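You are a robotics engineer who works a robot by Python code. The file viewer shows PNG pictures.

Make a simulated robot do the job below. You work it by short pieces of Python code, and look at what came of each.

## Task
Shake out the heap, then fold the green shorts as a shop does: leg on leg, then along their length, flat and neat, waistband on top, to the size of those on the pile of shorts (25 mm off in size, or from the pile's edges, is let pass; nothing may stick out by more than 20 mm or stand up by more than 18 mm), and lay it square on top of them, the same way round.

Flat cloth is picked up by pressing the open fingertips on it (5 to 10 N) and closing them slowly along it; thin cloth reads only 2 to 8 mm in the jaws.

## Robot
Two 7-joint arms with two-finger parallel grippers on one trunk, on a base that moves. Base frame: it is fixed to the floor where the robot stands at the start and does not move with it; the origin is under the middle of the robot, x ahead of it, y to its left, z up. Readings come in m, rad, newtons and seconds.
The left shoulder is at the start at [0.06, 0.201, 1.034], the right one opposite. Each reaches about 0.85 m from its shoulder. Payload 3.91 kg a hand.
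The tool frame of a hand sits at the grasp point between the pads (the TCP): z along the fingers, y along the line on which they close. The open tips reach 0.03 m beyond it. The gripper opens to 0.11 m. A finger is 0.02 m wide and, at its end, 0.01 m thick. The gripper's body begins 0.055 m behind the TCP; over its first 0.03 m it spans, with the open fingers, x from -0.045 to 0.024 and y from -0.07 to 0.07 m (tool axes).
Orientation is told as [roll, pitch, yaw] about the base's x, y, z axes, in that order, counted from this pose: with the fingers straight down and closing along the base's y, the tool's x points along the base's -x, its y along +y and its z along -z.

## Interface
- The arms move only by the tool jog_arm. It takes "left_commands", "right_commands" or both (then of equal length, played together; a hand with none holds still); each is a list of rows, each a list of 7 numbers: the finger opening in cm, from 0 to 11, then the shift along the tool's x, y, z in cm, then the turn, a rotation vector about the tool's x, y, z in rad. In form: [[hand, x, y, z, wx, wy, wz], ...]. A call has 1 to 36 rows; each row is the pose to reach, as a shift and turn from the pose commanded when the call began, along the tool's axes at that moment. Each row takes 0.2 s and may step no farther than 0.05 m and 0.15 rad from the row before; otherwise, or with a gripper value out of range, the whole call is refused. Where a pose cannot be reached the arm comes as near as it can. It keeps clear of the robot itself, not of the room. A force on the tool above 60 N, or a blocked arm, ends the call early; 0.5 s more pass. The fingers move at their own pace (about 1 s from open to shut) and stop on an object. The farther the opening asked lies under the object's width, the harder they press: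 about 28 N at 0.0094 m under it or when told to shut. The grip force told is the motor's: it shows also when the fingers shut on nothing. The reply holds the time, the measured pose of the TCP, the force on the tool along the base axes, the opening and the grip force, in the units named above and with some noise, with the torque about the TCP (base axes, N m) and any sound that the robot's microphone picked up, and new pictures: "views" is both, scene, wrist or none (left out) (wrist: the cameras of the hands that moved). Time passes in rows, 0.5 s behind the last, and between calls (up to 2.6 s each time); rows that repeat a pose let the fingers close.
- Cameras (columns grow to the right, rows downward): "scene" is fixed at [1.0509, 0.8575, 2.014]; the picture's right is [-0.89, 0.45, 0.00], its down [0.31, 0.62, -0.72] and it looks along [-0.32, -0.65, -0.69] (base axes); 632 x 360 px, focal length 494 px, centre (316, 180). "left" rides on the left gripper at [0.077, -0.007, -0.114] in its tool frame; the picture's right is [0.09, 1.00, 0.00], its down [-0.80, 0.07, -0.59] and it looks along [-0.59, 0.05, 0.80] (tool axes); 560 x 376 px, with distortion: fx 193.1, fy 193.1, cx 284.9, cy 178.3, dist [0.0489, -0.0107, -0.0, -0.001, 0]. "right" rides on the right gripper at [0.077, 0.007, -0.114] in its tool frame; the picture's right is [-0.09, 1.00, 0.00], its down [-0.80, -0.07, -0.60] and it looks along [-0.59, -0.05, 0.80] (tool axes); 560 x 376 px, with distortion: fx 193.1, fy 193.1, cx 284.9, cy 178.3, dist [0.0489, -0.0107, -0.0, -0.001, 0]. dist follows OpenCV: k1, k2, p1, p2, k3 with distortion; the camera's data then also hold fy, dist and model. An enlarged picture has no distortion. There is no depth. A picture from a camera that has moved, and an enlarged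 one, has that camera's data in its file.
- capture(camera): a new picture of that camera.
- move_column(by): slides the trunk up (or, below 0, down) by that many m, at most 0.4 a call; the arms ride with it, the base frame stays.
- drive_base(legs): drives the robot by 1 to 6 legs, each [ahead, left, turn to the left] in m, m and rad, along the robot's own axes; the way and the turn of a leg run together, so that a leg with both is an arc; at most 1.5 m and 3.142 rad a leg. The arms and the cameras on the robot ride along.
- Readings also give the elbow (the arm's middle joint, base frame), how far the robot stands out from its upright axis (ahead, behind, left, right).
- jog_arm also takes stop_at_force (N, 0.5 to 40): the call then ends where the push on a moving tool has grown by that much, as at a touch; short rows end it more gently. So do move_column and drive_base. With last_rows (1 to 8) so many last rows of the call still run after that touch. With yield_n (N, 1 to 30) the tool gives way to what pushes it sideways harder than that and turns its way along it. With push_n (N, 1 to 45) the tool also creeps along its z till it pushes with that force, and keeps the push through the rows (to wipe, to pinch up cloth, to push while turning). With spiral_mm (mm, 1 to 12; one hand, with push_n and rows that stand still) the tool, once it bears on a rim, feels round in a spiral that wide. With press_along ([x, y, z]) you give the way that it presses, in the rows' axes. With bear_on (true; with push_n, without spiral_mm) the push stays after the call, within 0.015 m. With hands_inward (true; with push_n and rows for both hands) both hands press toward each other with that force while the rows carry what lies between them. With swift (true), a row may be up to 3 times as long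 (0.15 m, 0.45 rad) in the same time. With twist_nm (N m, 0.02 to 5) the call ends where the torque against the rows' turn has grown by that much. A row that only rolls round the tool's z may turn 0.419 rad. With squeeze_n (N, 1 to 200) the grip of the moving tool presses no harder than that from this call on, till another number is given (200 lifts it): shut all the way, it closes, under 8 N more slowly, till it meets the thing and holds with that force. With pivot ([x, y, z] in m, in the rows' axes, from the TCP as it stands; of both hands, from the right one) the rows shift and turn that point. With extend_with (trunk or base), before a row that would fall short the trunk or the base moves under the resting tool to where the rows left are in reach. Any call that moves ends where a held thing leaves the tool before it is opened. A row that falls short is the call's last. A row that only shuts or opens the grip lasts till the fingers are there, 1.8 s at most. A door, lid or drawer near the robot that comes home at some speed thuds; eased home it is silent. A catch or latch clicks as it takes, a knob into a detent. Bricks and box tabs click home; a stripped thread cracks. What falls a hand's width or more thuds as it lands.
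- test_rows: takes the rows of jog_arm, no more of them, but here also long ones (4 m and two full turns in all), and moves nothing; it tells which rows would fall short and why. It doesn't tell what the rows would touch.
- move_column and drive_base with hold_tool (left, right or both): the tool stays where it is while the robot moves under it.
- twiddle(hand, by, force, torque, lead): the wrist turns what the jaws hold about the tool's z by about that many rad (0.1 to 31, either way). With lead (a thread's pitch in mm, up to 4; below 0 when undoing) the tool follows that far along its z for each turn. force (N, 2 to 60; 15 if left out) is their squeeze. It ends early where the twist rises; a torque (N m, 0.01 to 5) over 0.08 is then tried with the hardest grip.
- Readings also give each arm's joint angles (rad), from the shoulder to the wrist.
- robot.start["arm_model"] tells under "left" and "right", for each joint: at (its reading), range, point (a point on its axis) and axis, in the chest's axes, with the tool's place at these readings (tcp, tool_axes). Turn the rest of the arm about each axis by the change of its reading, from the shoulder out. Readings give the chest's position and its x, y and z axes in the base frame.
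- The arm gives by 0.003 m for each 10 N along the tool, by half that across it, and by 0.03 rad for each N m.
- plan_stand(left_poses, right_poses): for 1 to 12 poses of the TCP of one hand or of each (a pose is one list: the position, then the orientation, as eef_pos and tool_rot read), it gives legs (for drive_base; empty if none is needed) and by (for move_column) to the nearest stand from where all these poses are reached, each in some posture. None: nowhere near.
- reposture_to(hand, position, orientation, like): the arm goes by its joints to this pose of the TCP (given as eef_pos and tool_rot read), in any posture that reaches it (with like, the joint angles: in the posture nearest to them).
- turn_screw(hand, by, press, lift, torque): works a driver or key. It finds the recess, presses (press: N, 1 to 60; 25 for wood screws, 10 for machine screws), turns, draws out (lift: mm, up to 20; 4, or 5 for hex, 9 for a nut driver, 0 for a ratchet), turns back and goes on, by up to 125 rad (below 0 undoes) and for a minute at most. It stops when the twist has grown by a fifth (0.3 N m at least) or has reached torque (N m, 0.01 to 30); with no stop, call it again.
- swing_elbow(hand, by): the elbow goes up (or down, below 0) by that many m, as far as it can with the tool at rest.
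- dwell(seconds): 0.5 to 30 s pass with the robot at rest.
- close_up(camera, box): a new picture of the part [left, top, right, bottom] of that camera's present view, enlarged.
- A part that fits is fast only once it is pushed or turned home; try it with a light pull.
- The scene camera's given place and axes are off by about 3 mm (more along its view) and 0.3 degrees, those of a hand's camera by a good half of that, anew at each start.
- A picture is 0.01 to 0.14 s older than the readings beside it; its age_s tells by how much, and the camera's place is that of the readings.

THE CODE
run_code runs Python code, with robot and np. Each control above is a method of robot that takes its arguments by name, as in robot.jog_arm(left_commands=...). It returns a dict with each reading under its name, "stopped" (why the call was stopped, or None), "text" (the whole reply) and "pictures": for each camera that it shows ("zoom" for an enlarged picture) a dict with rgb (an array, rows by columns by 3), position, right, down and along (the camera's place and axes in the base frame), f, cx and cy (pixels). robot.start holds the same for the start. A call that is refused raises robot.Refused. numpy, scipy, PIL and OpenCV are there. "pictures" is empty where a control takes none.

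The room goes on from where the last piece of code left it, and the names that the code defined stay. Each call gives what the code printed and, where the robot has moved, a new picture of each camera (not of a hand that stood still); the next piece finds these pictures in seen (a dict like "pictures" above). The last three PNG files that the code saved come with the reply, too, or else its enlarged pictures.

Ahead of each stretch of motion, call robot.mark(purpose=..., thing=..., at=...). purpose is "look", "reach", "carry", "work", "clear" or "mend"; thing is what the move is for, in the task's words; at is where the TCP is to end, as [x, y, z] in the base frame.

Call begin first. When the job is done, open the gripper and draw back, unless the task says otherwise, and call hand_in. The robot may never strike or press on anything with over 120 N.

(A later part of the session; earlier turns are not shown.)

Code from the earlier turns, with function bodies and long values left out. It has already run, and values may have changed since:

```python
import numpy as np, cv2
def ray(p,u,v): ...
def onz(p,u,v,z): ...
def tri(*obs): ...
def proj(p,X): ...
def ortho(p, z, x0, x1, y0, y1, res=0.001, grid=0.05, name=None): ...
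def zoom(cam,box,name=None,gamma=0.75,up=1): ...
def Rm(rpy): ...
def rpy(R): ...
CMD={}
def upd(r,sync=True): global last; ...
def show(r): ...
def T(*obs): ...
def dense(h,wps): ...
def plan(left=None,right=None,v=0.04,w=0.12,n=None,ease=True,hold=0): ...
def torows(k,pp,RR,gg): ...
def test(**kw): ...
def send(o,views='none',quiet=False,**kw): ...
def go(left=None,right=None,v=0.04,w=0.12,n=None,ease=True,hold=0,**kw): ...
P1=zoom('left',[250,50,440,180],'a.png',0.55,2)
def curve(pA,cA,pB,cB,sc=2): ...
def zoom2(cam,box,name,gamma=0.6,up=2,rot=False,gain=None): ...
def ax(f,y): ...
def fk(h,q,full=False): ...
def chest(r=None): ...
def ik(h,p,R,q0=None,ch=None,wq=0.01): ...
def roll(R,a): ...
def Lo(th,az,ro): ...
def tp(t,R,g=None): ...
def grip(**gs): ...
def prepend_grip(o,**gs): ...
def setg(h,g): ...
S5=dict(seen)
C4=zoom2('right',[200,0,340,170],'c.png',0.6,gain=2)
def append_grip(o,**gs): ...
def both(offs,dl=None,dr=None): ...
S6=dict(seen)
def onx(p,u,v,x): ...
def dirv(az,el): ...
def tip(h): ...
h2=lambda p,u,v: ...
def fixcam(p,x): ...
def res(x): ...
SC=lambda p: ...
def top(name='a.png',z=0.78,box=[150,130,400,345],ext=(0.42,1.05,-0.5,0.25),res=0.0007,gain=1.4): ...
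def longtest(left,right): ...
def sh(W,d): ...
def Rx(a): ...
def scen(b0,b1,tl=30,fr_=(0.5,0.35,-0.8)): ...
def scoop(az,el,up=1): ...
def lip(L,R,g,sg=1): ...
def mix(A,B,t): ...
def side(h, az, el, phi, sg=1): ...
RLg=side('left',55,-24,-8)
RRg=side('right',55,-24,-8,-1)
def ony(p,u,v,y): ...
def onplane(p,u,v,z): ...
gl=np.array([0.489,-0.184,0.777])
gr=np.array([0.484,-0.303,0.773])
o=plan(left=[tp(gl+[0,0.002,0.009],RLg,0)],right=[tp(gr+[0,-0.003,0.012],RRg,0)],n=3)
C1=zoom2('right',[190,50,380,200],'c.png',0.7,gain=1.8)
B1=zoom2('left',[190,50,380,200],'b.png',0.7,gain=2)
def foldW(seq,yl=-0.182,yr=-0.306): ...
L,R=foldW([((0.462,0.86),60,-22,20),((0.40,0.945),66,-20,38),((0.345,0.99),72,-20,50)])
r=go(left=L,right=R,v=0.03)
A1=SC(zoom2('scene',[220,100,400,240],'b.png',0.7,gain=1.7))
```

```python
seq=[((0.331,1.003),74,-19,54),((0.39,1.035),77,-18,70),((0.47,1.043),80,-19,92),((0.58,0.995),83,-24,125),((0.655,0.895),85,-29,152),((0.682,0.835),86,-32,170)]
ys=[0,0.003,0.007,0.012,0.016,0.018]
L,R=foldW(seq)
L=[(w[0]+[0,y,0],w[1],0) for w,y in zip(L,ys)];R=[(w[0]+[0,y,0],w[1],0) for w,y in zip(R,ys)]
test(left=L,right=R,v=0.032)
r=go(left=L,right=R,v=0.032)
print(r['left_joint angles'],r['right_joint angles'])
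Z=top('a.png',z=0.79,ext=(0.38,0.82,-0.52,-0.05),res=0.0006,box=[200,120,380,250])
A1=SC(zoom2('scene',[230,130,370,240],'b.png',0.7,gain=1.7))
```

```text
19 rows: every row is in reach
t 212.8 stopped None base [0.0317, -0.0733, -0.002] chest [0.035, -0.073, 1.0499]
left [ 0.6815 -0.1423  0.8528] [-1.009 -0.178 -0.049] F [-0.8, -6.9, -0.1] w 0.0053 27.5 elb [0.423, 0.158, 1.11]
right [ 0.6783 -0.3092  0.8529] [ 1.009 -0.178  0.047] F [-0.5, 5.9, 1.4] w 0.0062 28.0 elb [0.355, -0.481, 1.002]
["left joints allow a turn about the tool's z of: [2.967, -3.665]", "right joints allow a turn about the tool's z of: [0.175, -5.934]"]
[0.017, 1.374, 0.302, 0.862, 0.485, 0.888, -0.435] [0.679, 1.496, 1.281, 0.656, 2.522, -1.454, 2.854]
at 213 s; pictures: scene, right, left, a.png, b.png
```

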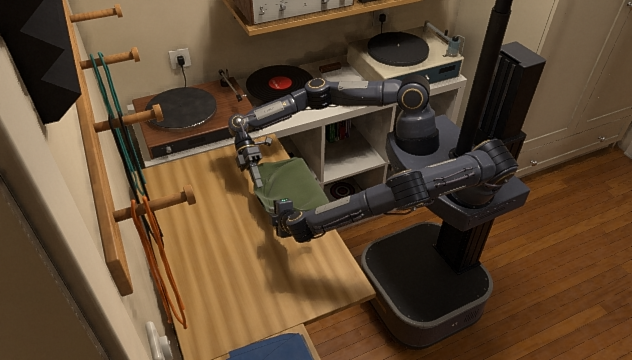

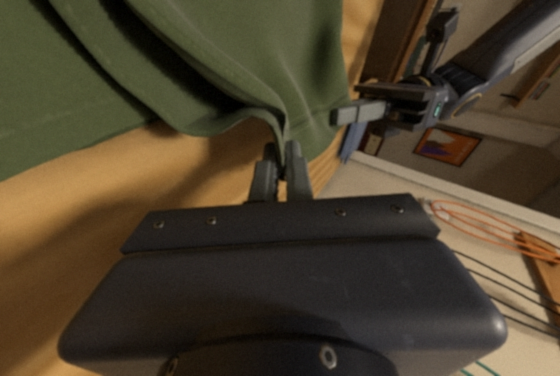

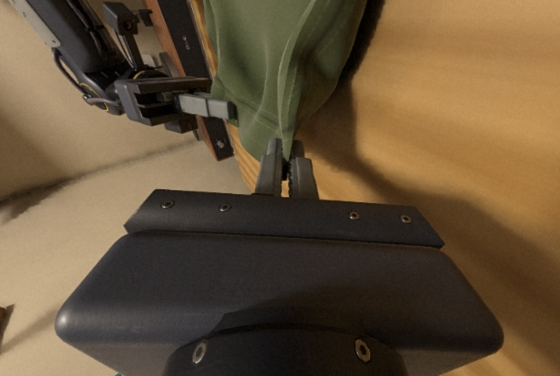

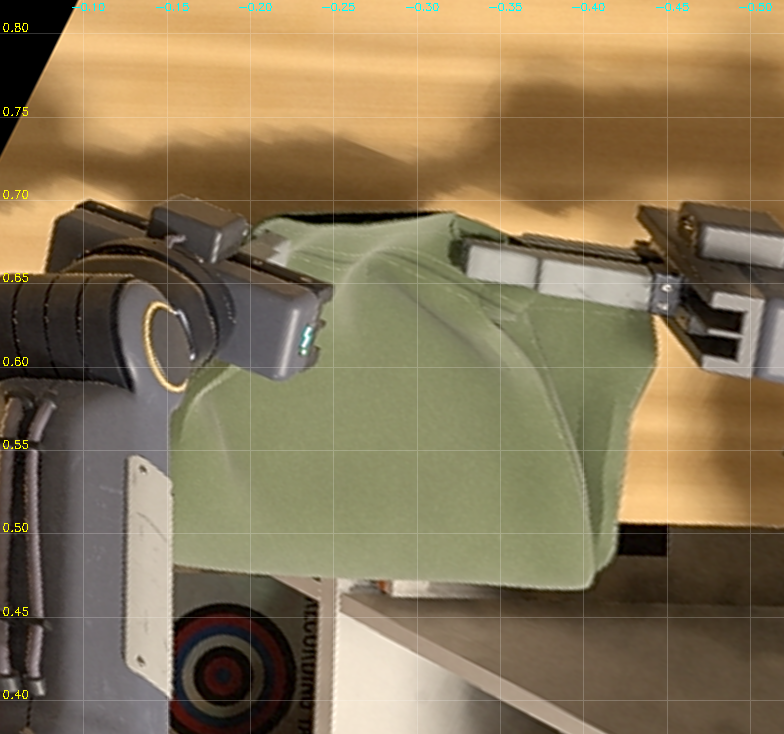

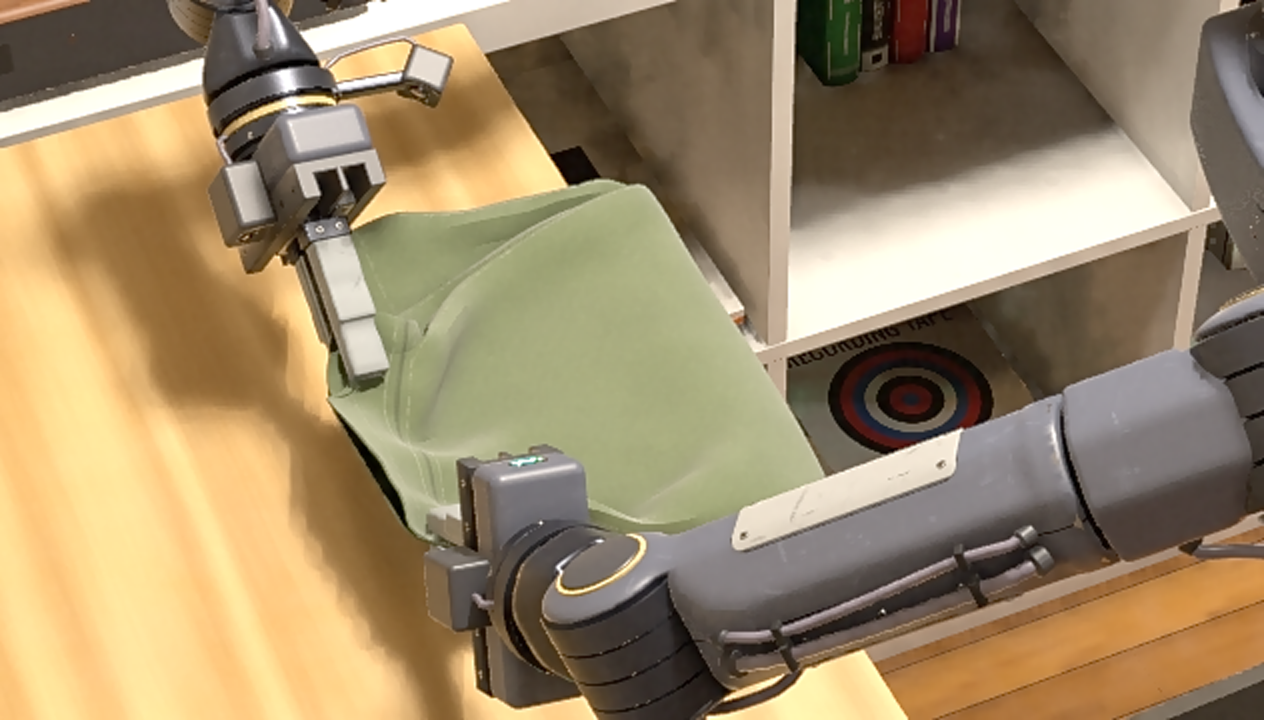

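```python
S11=dict(seen)
def orth(p,z,ext,name,res=0.0005,gain=1.8,grid=0.025):
    q=dict(p);q['rgb']=(np.clip(p['rgb']/255.*gain,0,1)**0.7*255).astype(np.uint8)
    return ortho(q,z,*ext,res=res,grid=grid,name=name)
orth(S11['right'],0.783,(0.58,0.76,-0.48,-0.1),'a.png');orth(S11['left'],0.783,(0.55,0.76,-0.35,-0.05),'b.png')
print(tip('left'),tip('right'))
```

```text
[ 0.685 -0.164  0.835] [ 0.68  -0.288  0.835]
at 213 s; pictures: a.png, b.png
```

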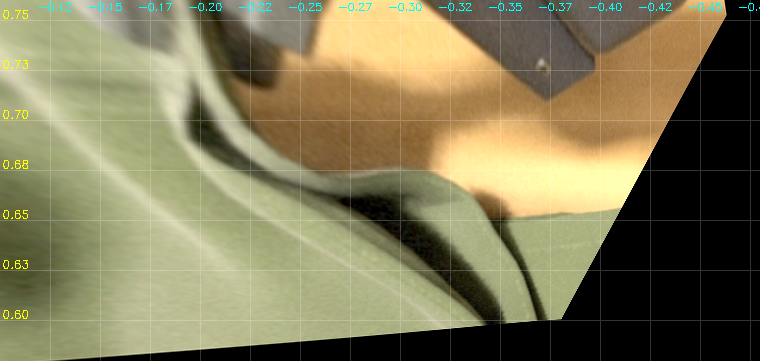

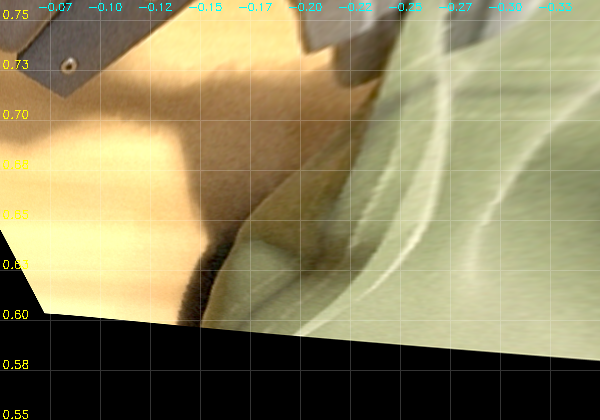

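```python
L,R=foldW([((0.698,0.826),84,-32,171),((0.705,0.810),83,-33,172)],yl=-0.166,yr=-0.286)
test(left=L,right=R,v=0.012)
r=go(left=L,right=R,v=0.012)
print(r['left_joint angles'],r['right_joint angles'])
Z=top('a.png',z=0.79,ext=(0.38,0.82,-0.52,-0.05),res=0.0006,box=[200,120,380,250])
```

```text
5 rows: every row is in reach
t 214.4 stopped None base [0.0317, -0.0733, -0.002] chest [0.0351, -0.0729, 1.0499]
left [ 0.7033 -0.1442  0.8278] [-0.997 -0.14   0.024] F [-1.7, -5.1, 0.1] w 0.0053 28.1 elb [0.428, 0.141, 1.084]
right [ 0.6997 -0.3078  0.8276] [ 0.997 -0.141 -0.026] F [-1.1, 4.4, 1.5] w 0.0062 27.9 elb [0.37, -0.457, 0.991]
["left joints allow a turn about the tool's z of: [2.967, -3.491]", "right joints allow a turn about the tool's z of: [0.175, -5.934]"]
[-0.002, 1.464, 0.274, 0.73, 0.489, 0.888, -0.36] [0.607, 1.55, 1.264, 0.506, 2.513, -1.443, 2.857]
at 214 s; pictures: scene, right, left, a.png
```

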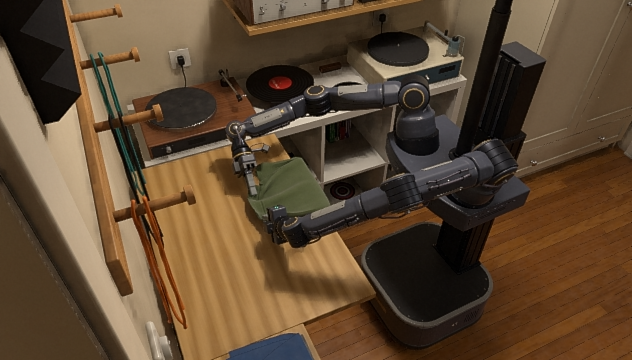

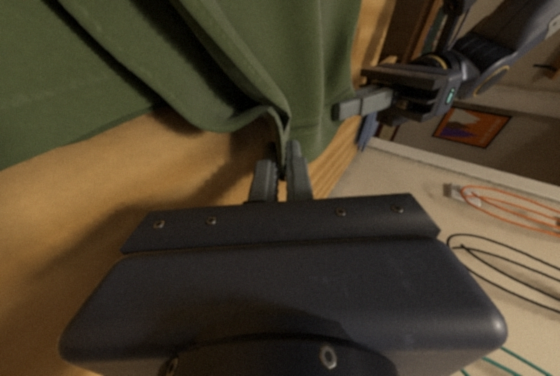

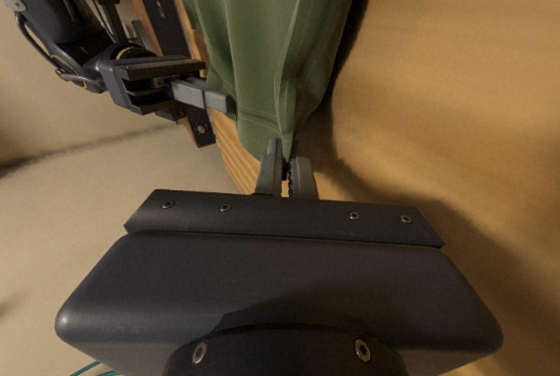

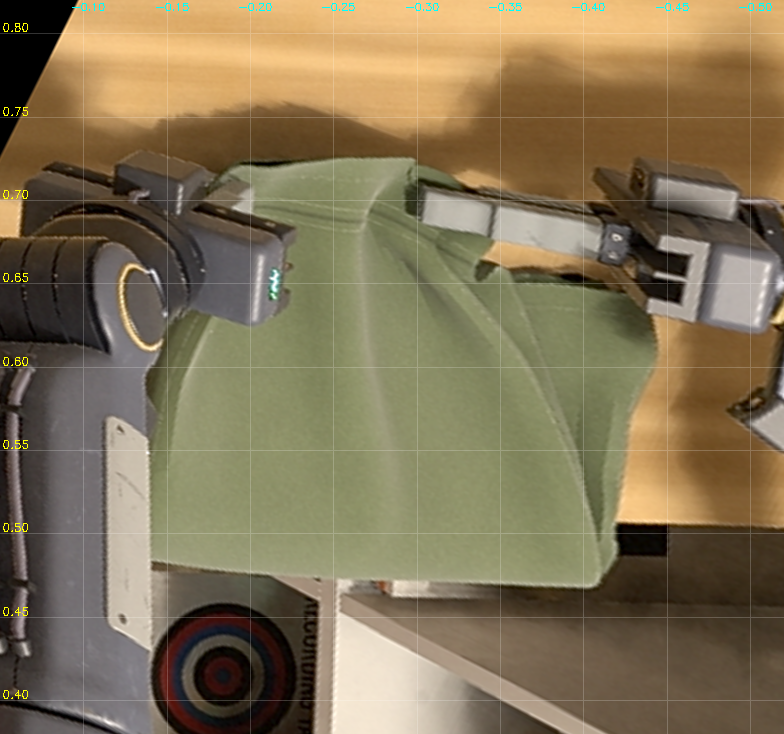

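```python
robot.mark(purpose='clear',thing='folded green shorts',at=[0.48,-0.40,0.93])
tl_=tip('left');tr_=tip('right');RLe=CMD['left'][1];RRe=CMD['right'][1]
setg('left',2.6);setg('right',2.6)
LW=[tp(tl_+[0,0.025,0.008],RLe,2.6),tp(tl_+[-0.005,0.05,0.028],RLe,2.8),tp([0.63,-0.09,0.90],side('left',60,-35,175),4),tp([0.50,-0.11,0.90],side('left',25,-32,180),6)]
RW=[tp(tr_+[-0.002,-0.025,0.010],RRe,2.6),tp(tr_+[-0.012,-0.05,0.032],RRe,2.8),tp([0.62,-0.37,0.905],side('right',60,-35,170,-1),4),tp([0.50,-0.38,0.90],side('right',25,-32,175,-1),6)]
o=prepend_grip(plan(left=LW,right=RW,v=0.028,w=0.12))
print(robot.test_rows(left_commands=o['left'][0],right_commands=o['right'][0])['text'])
for h,W in (('left',LW),('right',RW)):
    q=None
    for w_ in W:
        q,e,pts=ik(h,w_[0],w_[1],q);print('  ',h,q.round(2),round(e,3),pts[3].round(2),pts[5].round(2))
```

```text
right hand would fall short: row 8, 9, 10, 11, 12, 13, 14, 15 (row 8: joint 5, 7 at its end (1 is at the shoulder); short by 0.024 m and 0.105 rad; another posture of the arm reaches the last pose; with extend_with the robot looks for a place from which the rows are in reach)
   left [ 0.04  1.43  0.27  0.76  0.48  0.91 -0.37] 0.0 [0.43 0.16 1.09] [0.68 0.05 0.95]
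   left [ 0.07  1.34  0.27  0.84  0.48  0.92 -0.38] 0.0 [0.42 0.18 1.11] [0.68 0.08 0.97]
   left [ 0.21  0.92  0.46  1.64  0.7   0.22 -0.32] 0.0 [0.36 0.25 1.22] [0.53 0.08 1.03]
   left [ 0.08  0.99  0.71  2.27  0.52 -1.09  0.51] 0.0 [0.38 0.21 1.22] [ 0.32 -0.03  1.02]
   right [ 0.6   1.53  1.27  0.41  2.52 -1.52  2.82] 0.0 [ 0.37 -0.46  1.  ] [ 0.68 -0.51  0.95]
   right [ 0.65  1.48  1.27  0.45  2.52 -1.56  2.84] 0.0 [ 0.36 -0.47  1.01] [ 0.67 -0.53  0.97]
   right [ 1.13  1.09  1.13  1.35  2.83 -0.91  2.97] 0.009 [ 0.22 -0.58  1.1 ] [ 0.52 -0.55  1.03]
   right [1.8  1.23 1.25 2.22 2.83 0.07 2.97] 0.029 [ 0.02 -0.6   1.05] [ 0.29 -0.47  0.95]
at 214 s; pictures: scene
```

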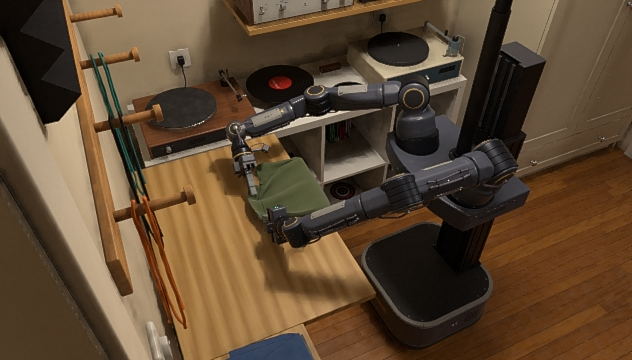

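```python
print('left furniture feet',onz(S5['right'],164,107,0).round(2),onz(S6['right'],0,0,0).round(2),onz(C4,97/2,475/2,0).round(2),onz(C4,100/2,325/2,0).round(2),onz(C4,120/2,292/2,0).round(2))
RLf=ax(dirv(-6,-18),[0,0,-1]);RRf=ax(dirv(6,-18),[0,0,-1])
LW=[tp(tl_+[0,0.025,0.008],RLe,2.6),tp(tl_+[-0.005,0.05,0.028],RLe,2.8),tp([0.62,-0.09,0.895],side('left',62,-34,175),4),tp([0.52,-0.12,0.90],side('left',35,-30,178),6),tp([0.44,-0.17,0.855],RLf,7)]
RW=[tp(tr_+[-0.002,-0.025,0.010],RRe,2.6),tp(tr_+[-0.012,-0.05,0.032],RRe,2.8),tp([0.61,-0.37,0.905],side('right',66,-32,115,-1),4),tp([0.51,-0.37,0.905],side('right',38,-28,35,-1),6),tp([0.435,-0.36,0.855],RRf,7)]
o=prepend_grip(plan(left=LW,right=RW,v=0.03,w=0.14))
print(len(o['left'][0]),robot.test_rows(left_commands=o['left'][0],right_commands=o['right'][0])['text'])
for h,W in (('left',LW),('right',RW)):
    q=None
    for w_ in W:
        q,e,pts=ik(h,w_[0],w_[1],q);print('  ',h,q.round(2),round(e,3),pts[3].round(2),pts[5].round(2))
```

```text
left furniture feet [-0.07  1.22  0.  ] [-0.21  0.68  0.  ] [-0.05  1.2   0.  ] [-0.04  1.68  0.  ] [0.   1.79 0.  ]
25 every row is in reach
   left [ 0.04  1.43  0.27  0.76  0.48  0.91 -0.37] 0.0 [0.43 0.16 1.09] [0.68 0.05 0.95]
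   left [ 0.07  1.34  0.27  0.84  0.48  0.92 -0.38] 0.0 [0.42 0.18 1.11] [0.68 0.08 0.97]
   left [ 0.27  0.94  0.5   1.66  0.68  0.22 -0.37] 0.0 [0.36 0.27 1.21] [0.53 0.08 1.03]
   left [ 0.3   1.07  0.83  2.21  0.38 -0.9   0.24] 0.0 [0.38 0.27 1.17] [ 0.35 -0.    1.02]
   left [-0.29  1.58  0.69  2.09  0.47 -1.98  0.78] 0.0 [0.42 0.04 1.08] [ 0.22 -0.15  0.93]
   right [ 0.6   1.53  1.27  0.41  2.52 -1.52  2.82] 0.0 [ 0.37 -0.46  1.  ] [ 0.68 -0.51  0.95]
   right [ 0.65  1.48  1.27  0.45  2.52 -1.56  2.84] 0.0 [ 0.36 -0.47  1.01] [ 0.67 -0.53  0.97]
   right [ 1.18  1.42  1.61  1.3   2.27 -1.21  2.16] 0.0 [ 0.22 -0.58  0.99] [ 0.53 -0.55  1.03]
   right [ 1.67  1.58  1.74  2.05  1.73 -0.84  1.46] 0.0 [ 0.06 -0.59  0.93] [ 0.35 -0.5   1.02]
   right [ 2.14  2.03  1.33  2.51  0.51 -0.68  1.82] 0.0 [-0.07 -0.46  0.82] [ 0.21 -0.38  0.93]
at 214 s; pictures: scene
```

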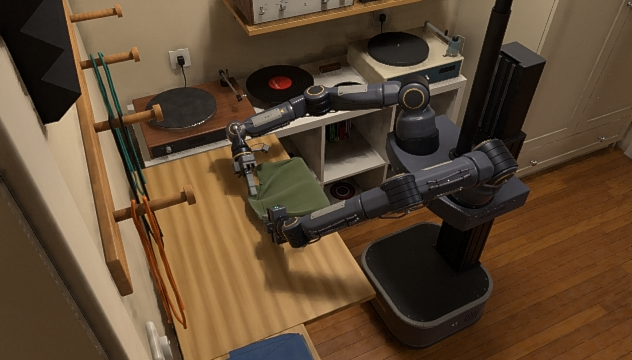

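```python
LW=[tp(tl_+[0,0.025,0.008],RLe,2.6),tp(tl_+[-0.005,0.05,0.028],RLe,2.8),tp([0.65,-0.10,0.89],side('left',60,-34,175),4),tp([0.60,-0.15,0.91],side('left',25,-30,180),6)]
RW=[tp(tr_+[-0.002,-0.025,0.010],RRe,2.6),tp(tr_+[-0.012,-0.05,0.032],RRe,2.8),tp([0.635,-0.365,0.90],side('right',66,-32,110,-1),4),tp([0.59,-0.365,0.915],side('right',32,-30,15,-1),6)]
o=prepend_grip(plan(left=LW,right=RW,v=0.028,w=0.14))
print(len(o['left'][0]),robot.test_rows(left_commands=o['left'][0],right_commands=o['right'][0])['text'])
r=send(o)
print(r['left_joint angles'],r['right_joint angles'])
Z=top('a.png',z=0.79,ext=(0.38,0.82,-0.52,-0.05),res=0.0006,box=[200,120,380,250])
A1=SC(zoom2('scene',[230,140,350,230],'b.png',0.7,gain=1.7))
```

```text
23 every row is in reach
t 220.6 stopped None base [0.0317, -0.0733, -0.002] chest [0.0339, -0.0732, 1.0506]
left [ 0.5752 -0.1389  0.926 ] [-1.051  0.003  1.135] F [0.2, 0.9, 3.3] w 0.0589 0.1 elb [0.406, 0.241, 1.105]
right [ 0.5668 -0.3781  0.9313] [-1.047 -0.126  2.056] F [-0.5, -1.9, 0.9] w 0.0601 0.1 elb [0.134, -0.608, 1.026]
["left joints allow a turn about the tool's z of: [6.109, -3.84]", "right joints allow a turn about the tool's z of: [2.269, -4.538]"]
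[0.265, 1.306, 1.025, 1.918, 0.546, -1.054, 0.003] [1.443, 1.299, 1.531, 1.902, 1.672, -0.555, 1.517]
at 221 s; pictures: scene, right, left, a.png, b.png
```

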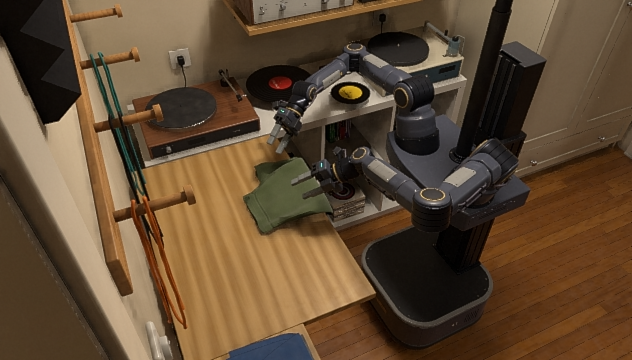

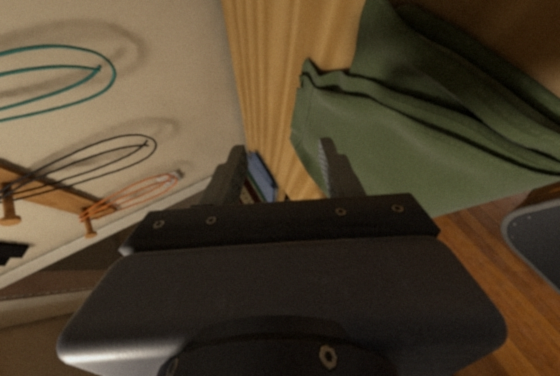

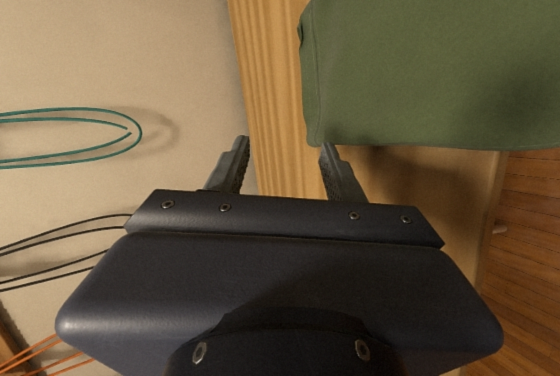

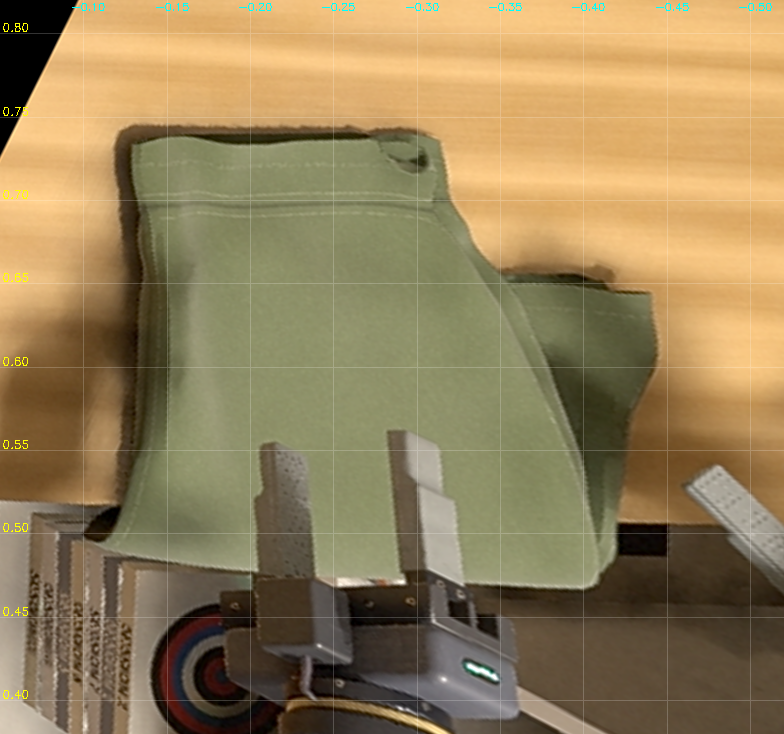

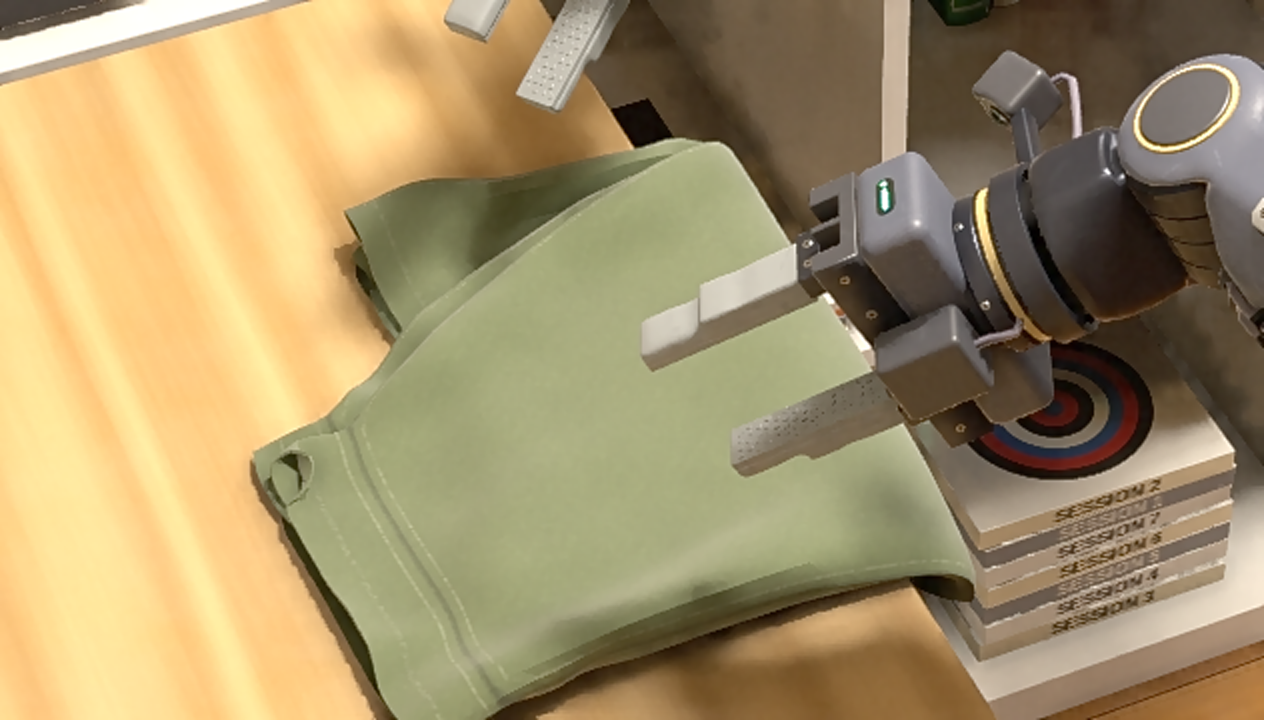

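```python
S12=dict(seen)
A1=SC(zoom2('scene',[225,175,295,215],'a.png',0.7,gain=1.7))
C1=zoom2('right',[280,45,373,107],'c.png',0.7,gain=2.2)
B1=zoom2('left',[270,0,363,62],'b.png',0.7,gain=2.2)
```

```text
at 221 s; pictures: a.png, c.png, b.png
```

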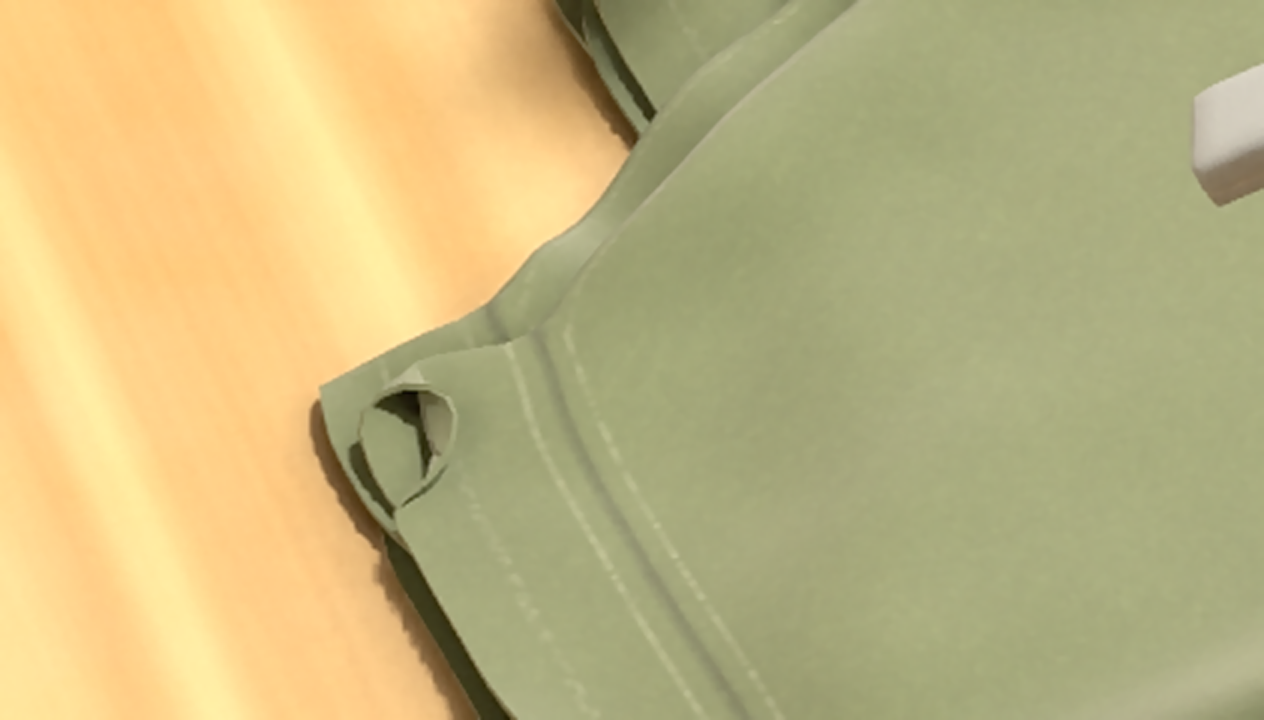

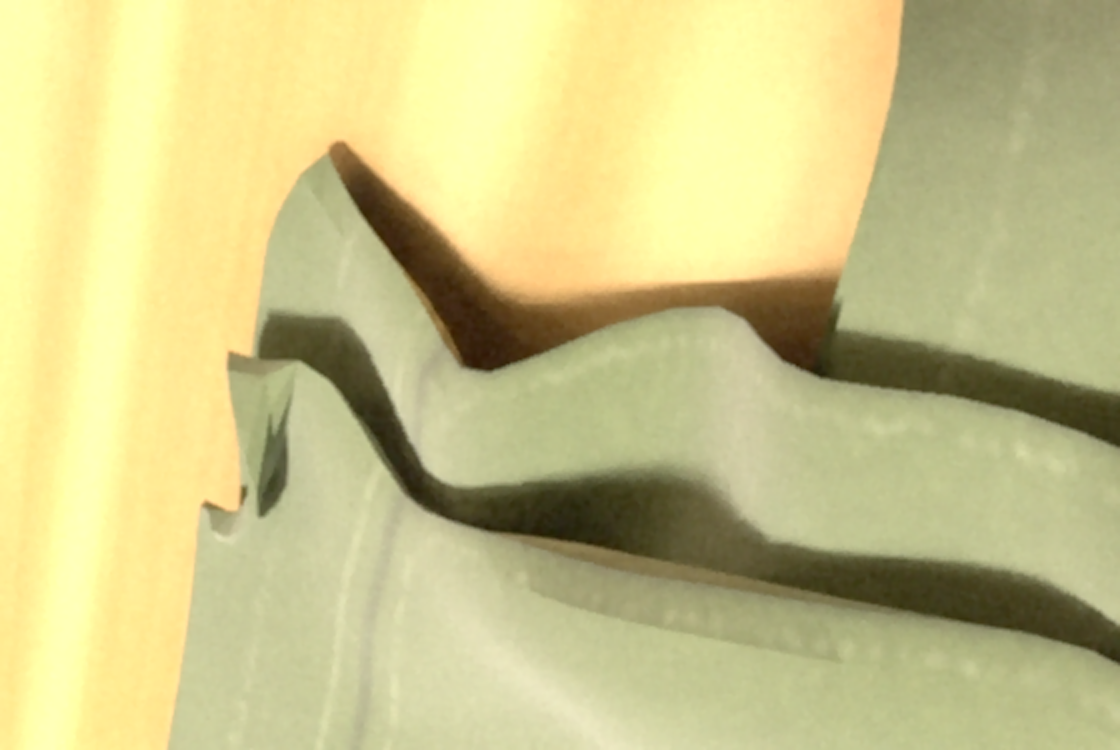

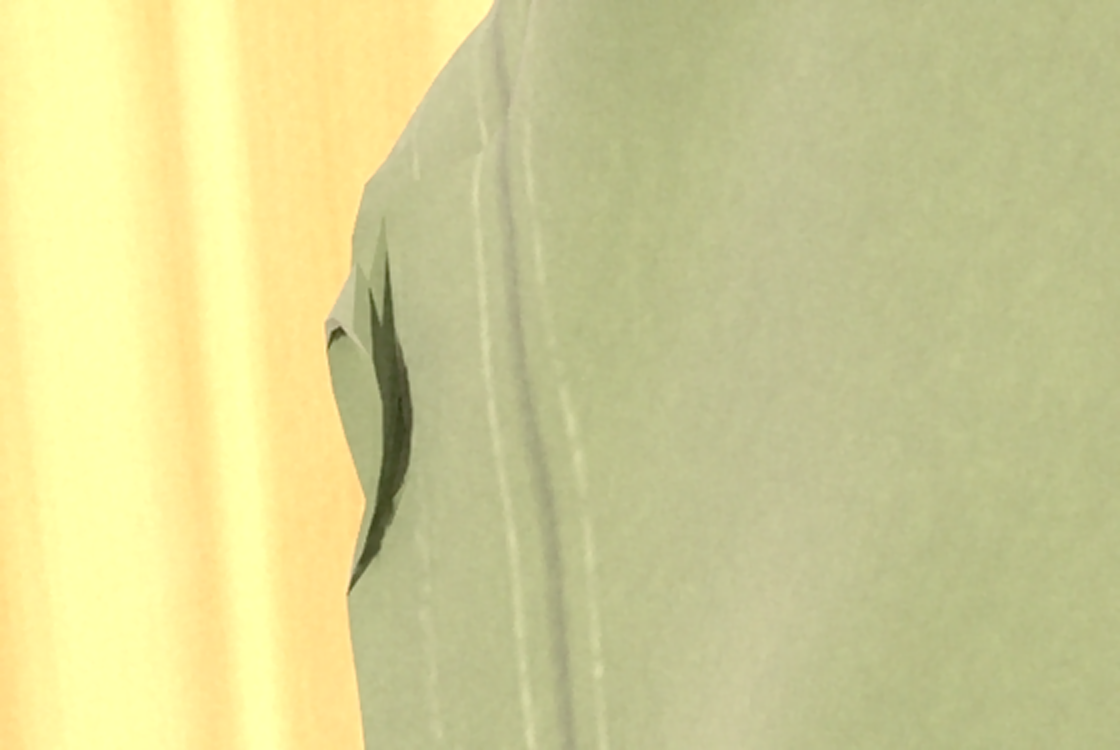

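```python
print('curl',T((A1,440,390),(C1,232,355),(B1,330,320)),'lower band corner',T((A1,320,388),(C1,330,152)))
robot.mark(purpose='reach',thing='fold of the green shorts',at=[0.47,-0.36,0.79])
r=robot.drive_base(legs=[[-0.135,0.02,0]]);upd(r);show(r)
RLf=ax(dirv(-8,-16),[0,0,-1]);RRf=ax(dirv(8,-16),[0,0,-1])
LW=[tp([0.435,-0.165,0.86],mix(CMD['left'][1],RLf,0.6),7.5),tp([0.432,-0.175,0.79],RLf,8)]
RW=[tp([0.428,-0.36,0.865],mix(CMD['right'][1],RRf,0.6),7.5),tp([0.425,-0.366,0.79],RRf,8)]
test(left=LW,right=RW,v=0.03)
for h,W in (('left',LW),('right',RW)):
    q=None
    for w_ in W:
        q,e,pts=ik(h,w_[0],w_[1],q);print('  ',h,q.round(2),round(e,3),pts[3].round(2),pts[5].round(2))
```

```text
curl (array([ 0.7217, -0.3004,  0.7982]), [0.0066, 0.006, 0.0012]) lower band corner (array([ 0.7344, -0.3193,  0.7827]), [0.0001, 0.0001])
t 222.0 stopped None base [-0.1041, -0.0531, -0.0] chest [-0.1, -0.0531, 1.0506]
left [ 0.4423 -0.1185  0.9245] [-1.047  0.004  1.133] F [0.3, 1.1, 3.4] w 0.0589 0.1 elb [0.272, 0.261, 1.104]
right [ 0.4339 -0.3581  0.93  ] [-1.044 -0.129  2.056] F [-0.2, -1.7, 0.9] w 0.0601 0.1 elb [0.0, -0.587, 1.025]
7 rows: every row is in reach
   left [ 0.1   1.57  0.9   1.88  0.22 -1.45  0.27] 0.0 [0.29 0.18 1.04] [ 0.22 -0.11  0.95]
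   left [ 0.03  1.79  0.77  1.69  0.02 -1.59  0.43] 0.0 [0.29 0.13 0.98] [ 0.21 -0.14  0.85]
   right [ 1.62  1.76  1.58  2.09  0.92 -0.64  1.79] 0.0 [-0.06 -0.54  0.88] [ 0.22 -0.42  0.95]
   right [ 1.75  2.03  1.39  2.03  0.43 -0.45  1.89] 0.0 [-0.1  -0.48  0.81] [ 0.2  -0.4   0.85]
at 222 s; pictures: scene, right, left
```

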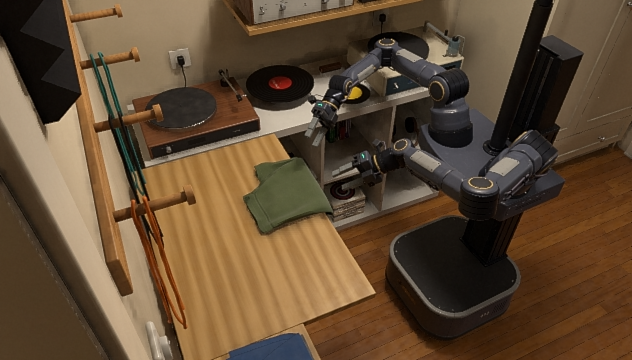

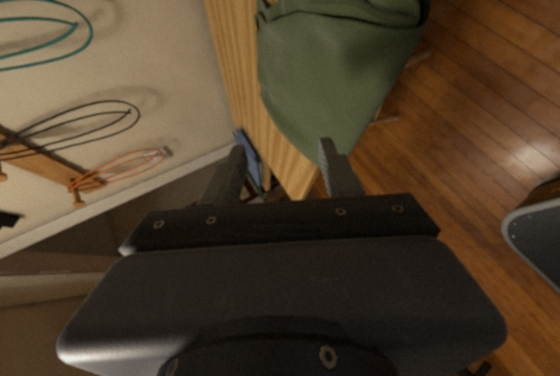

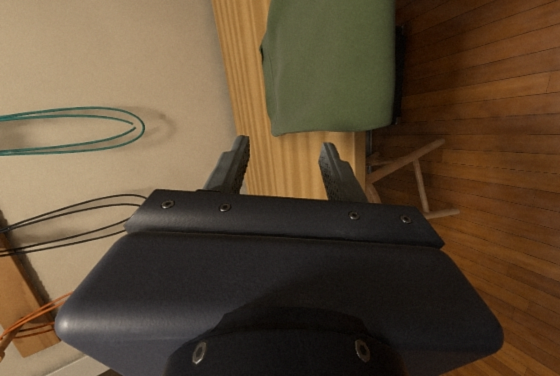

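```python
r=robot.swing_elbow(hand='right',by=0.27);upd(r);print(r['stopped'],r['right_elbow'],r['right_joint angles'])
r=robot.swing_elbow(hand='left',by=0.18);upd(r);print(r['stopped'],r['left_elbow'],r['left_joint angles'])
test(left=LW,right=RW,v=0.03)
for h,W in (('left',LW),('right',RW)):
    q=None
    for w_ in W:
        q,e,pts=ik(h,w_[0],w_[1],q);print('  ',h,q.round(2),round(e,3),pts[3].round(2),pts[5].round(2))
```

```text
None [0.019, -0.566, 1.162] [1.333, 0.892, 1.14, 1.901, 2.679, -0.159, 0.773]
None [0.2, 0.121, 1.283] [-0.412, 0.906, 0.098, 1.916, 0.408, -0.654, 0.935]
7 rows: every row is in reach
   left [-0.56  1.2   0.11  1.87  0.55 -1.12  1.05] 0.0 [0.22 0.03 1.22] [ 0.22 -0.11  0.95]
   left [-0.6   1.49  0.1   1.69  0.59 -1.35  1.15] 0.0 [ 0.24 -0.02  1.14] [ 0.21 -0.14  0.85]
   right [1.4  1.02 0.98 2.09 2.62 0.35 0.64] 0.0 [ 0.01 -0.58  1.12] [ 0.22 -0.42  0.95]
   right [1.42 1.34 0.85 2.03 2.44 0.63 0.51] 0.0 [ 0.01 -0.59  1.01] [ 0.2  -0.4   0.85]
at 226 s; pictures: scene
```

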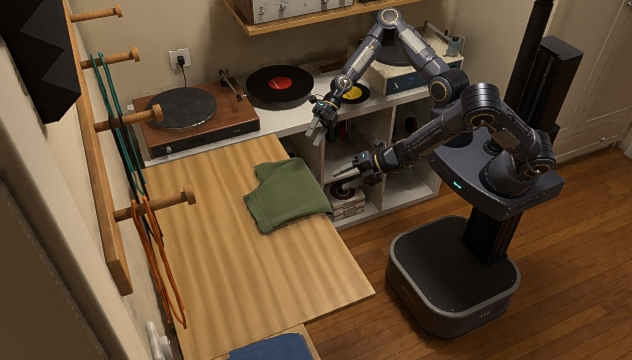

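```python
r=go(left=LW,right=RW,v=0.03)
print(r['left_joint angles'],r['right_joint angles'])
S13=dict(seen)
C1=zoom2('right',[170,10,400,200],'c.png',0.7,gain=1.8)
B1=zoom2('left',[170,10,400,200],'b.png',0.7,gain=2)
Z=top('a.png',z=0.79,ext=(0.38,0.82,-0.52,-0.05),res=0.0006,box=[200,120,380,250])
```

```text
t 227.3 stopped None base [-0.1042, -0.0531, -0.0] chest [-0.1012, -0.0536, 1.0506]
left [ 0.4033 -0.1705  0.7986] [-1.288  0.     1.431] F [0.2, 0.8, 4.0] w 0.079 0.1 elb [0.236, -0.017, 1.141]
right [ 0.3969 -0.3692  0.798 ] [-1.29  -0.002  1.709] F [-0.3, -2.6, 0.8] w 0.0792 0.0 elb [0.037, -0.582, 1.046]
["left joints allow a turn about the tool's z of: [3.142, -2.793]", "right joints allow a turn about the tool's z of: [3.142, -5.061]"]
[-0.592, 1.489, 0.105, 1.696, 0.586, -1.353, 1.143] [1.319, 1.246, 0.728, 2.035, 2.384, 0.731, 0.679]
at 227 s; pictures: scene, right, left, c.png, b.png, a.png
```

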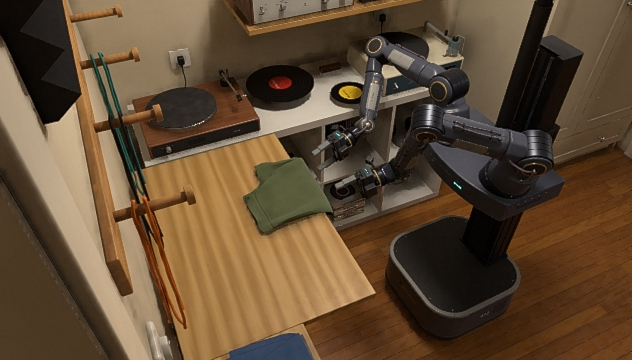

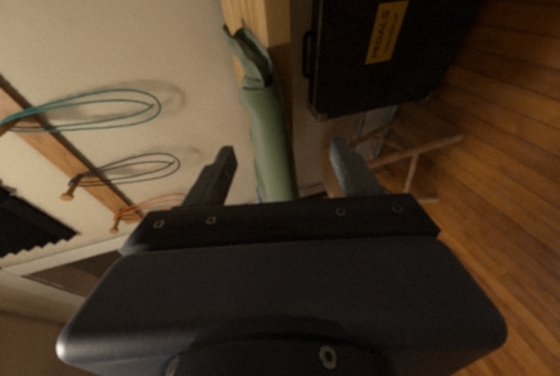

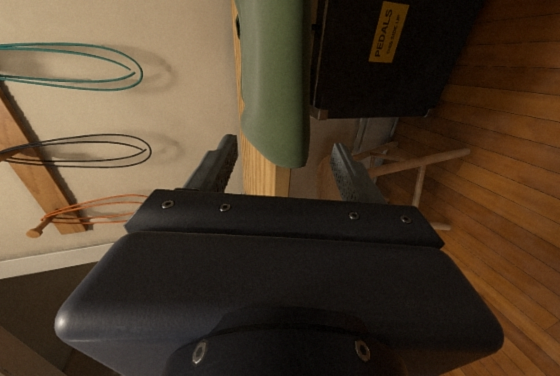

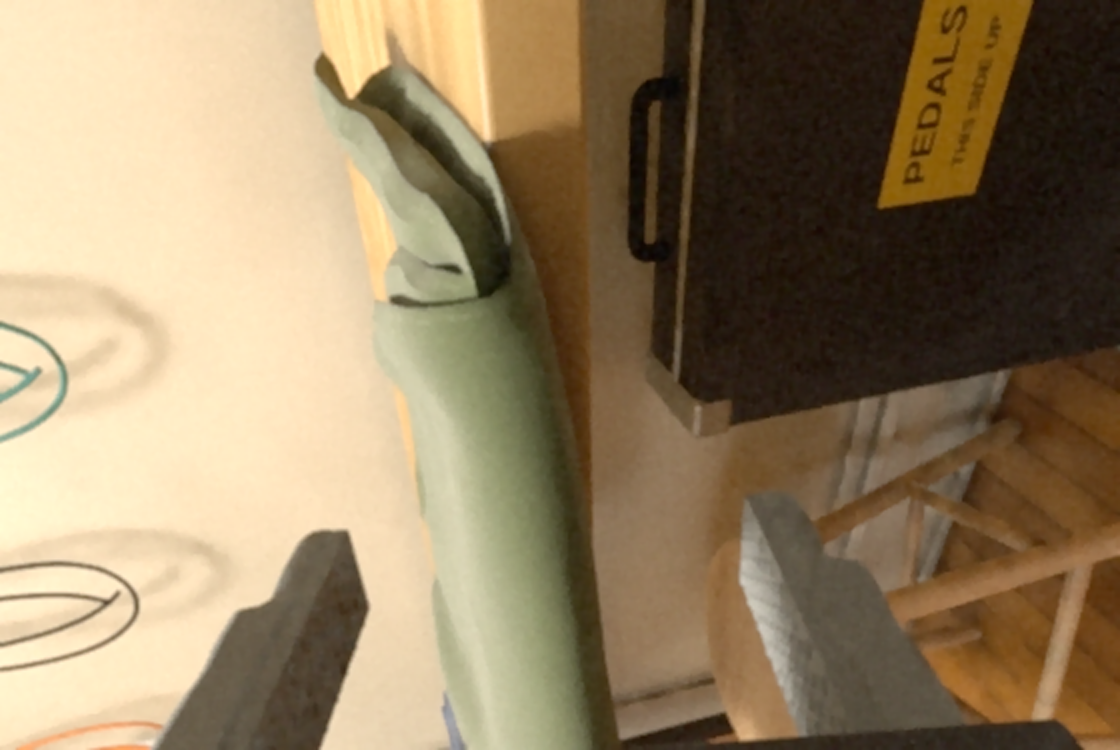

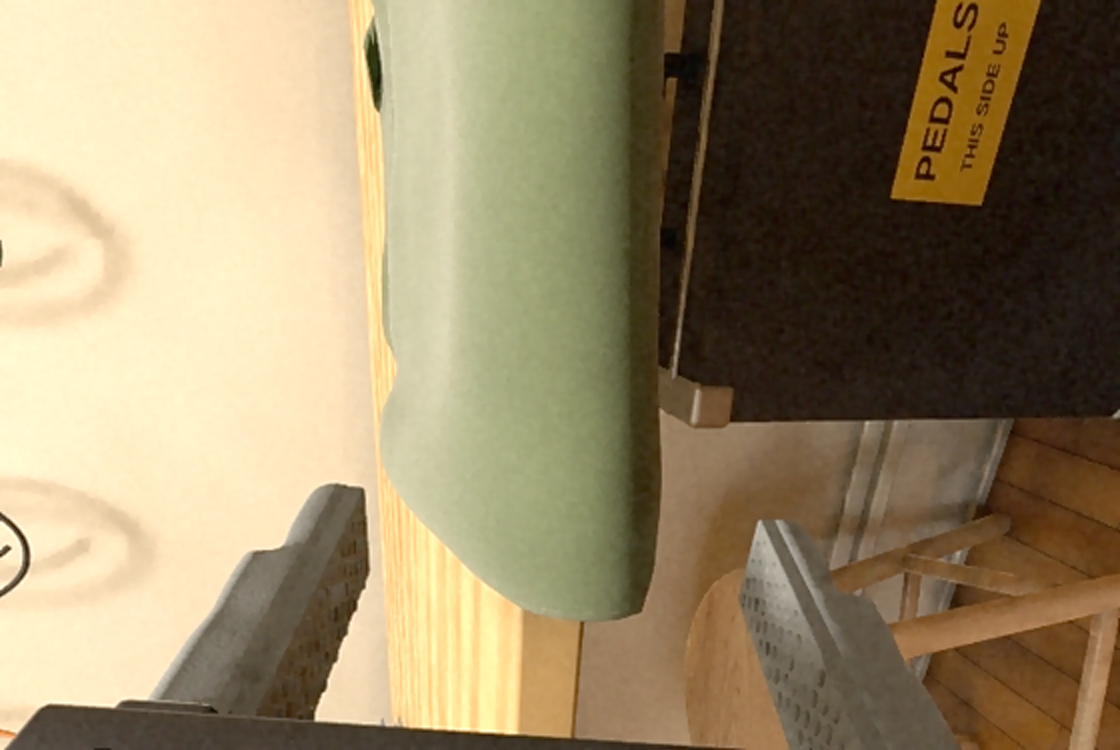

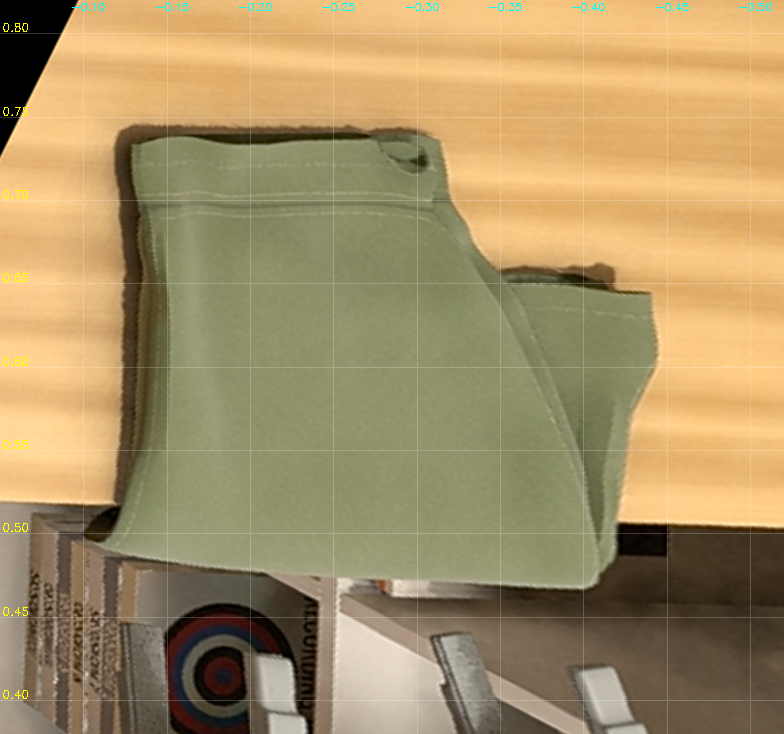

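```python
A1=SC(zoom2('scene',[280,150,350,225],'a.png',0.7,gain=1.7))
def apx(x,y): u=proj(Z,[x,y,0.79])[0];return (Z,u[0],u[1])
print('left tip',tri((B1,635/2,612/2),apx(0.496,-0.101)))
print('left at edge',tri((B1,525/2,607/2),apx(0.512,-0.118)))
for x in (0.46,0.47,0.48,0.49):
    print(x,'L bottom',onx(B1,660/2,400/2,x),onx(B1,663/2,100/2,x),'R bottom',onx(C1,520/2,245/2,x),onx(C1,580/2,470/2,x),'R top',onx(C1,378/2,305/2,x))
print('table edge px',onz(B1,523/2,650/2,0.777),onz(C1,488/2,100/2,0.777))
# pile again
for z in (0.80,0.805):
    print(z,[onz(P1,u/2,v/2,z).round(3)[:2].tolist() for u,v in ((203,152),(580,185),(930,235),(965,263),(315,675),(450,688),(595,700),(135,560),(97,533),(730,612))])
print('far corners',tri((P1,315/2,675/2),(C4,862/2,303/2)),tri((C4,808/2,190/2),(S5['right'],326,45)))
```

```text
left tip (array([ 0.47859973, -0.13394841,  0.7497702 ]), [0.0015, 0.0015])
left at edge (array([ 0.50630465, -0.12746694,  0.77707664]), [0.0006, 0.0006])
0.46 L bottom [ 0.46  -0.199  0.758] [ 0.46  -0.256  0.764] R bottom [ 0.46  -0.413  0.785] [ 0.46  -0.361  0.775] R top [ 0.46  -0.406  0.815]
0.47 L bottom [ 0.47  -0.197  0.754] [ 0.47  -0.258  0.76 ] R bottom [ 0.47  -0.41   0.783] [ 0.47  -0.355  0.772] R top [ 0.47  -0.403  0.814]
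0.48 L bottom [ 0.48  -0.196  0.749] [ 0.48  -0.259  0.756] R bottom [ 0.48  -0.407  0.78 ] [ 0.48  -0.349  0.769] R top [ 0.48  -0.399  0.813]
0.49 L bottom [ 0.49  -0.194  0.745] [ 0.49  -0.26   0.752] R bottom [ 0.49  -0.404  0.778] [ 0.49  -0.343  0.766] R top [ 0.49  -0.396  0.813]
table edge px [ 0.50626483 -0.1112804   0.777     ] [ 0.51504824 -0.42874464  0.777     ]
0.8 [[0.783, 0.244], [0.782, 0.374], [0.788, 0.501], [0.797, 0.519], [1.052, 0.323], [1.055, 0.396], [1.056, 0.476], [0.977, 0.226], [0.962, 0.208], [0.981, 0.517]]
0.805 [[0.781, 0.244], [0.78, 0.372], [0.786, 0.498], [0.794, 0.516], [1.046, 0.322], [1.049, 0.394], [1.05, 0.473], [0.972, 0.226], [0.957, 0.208], [0.976, 0.513]]
far corners (array([1.04076945, 0.32103874, 0.80871139]), [0.0006, 0.0006]) (array([ 0.5779, -0.4047,  1.3617]), [0.0, 0.0])
at 227 s; pictures: a.png
```

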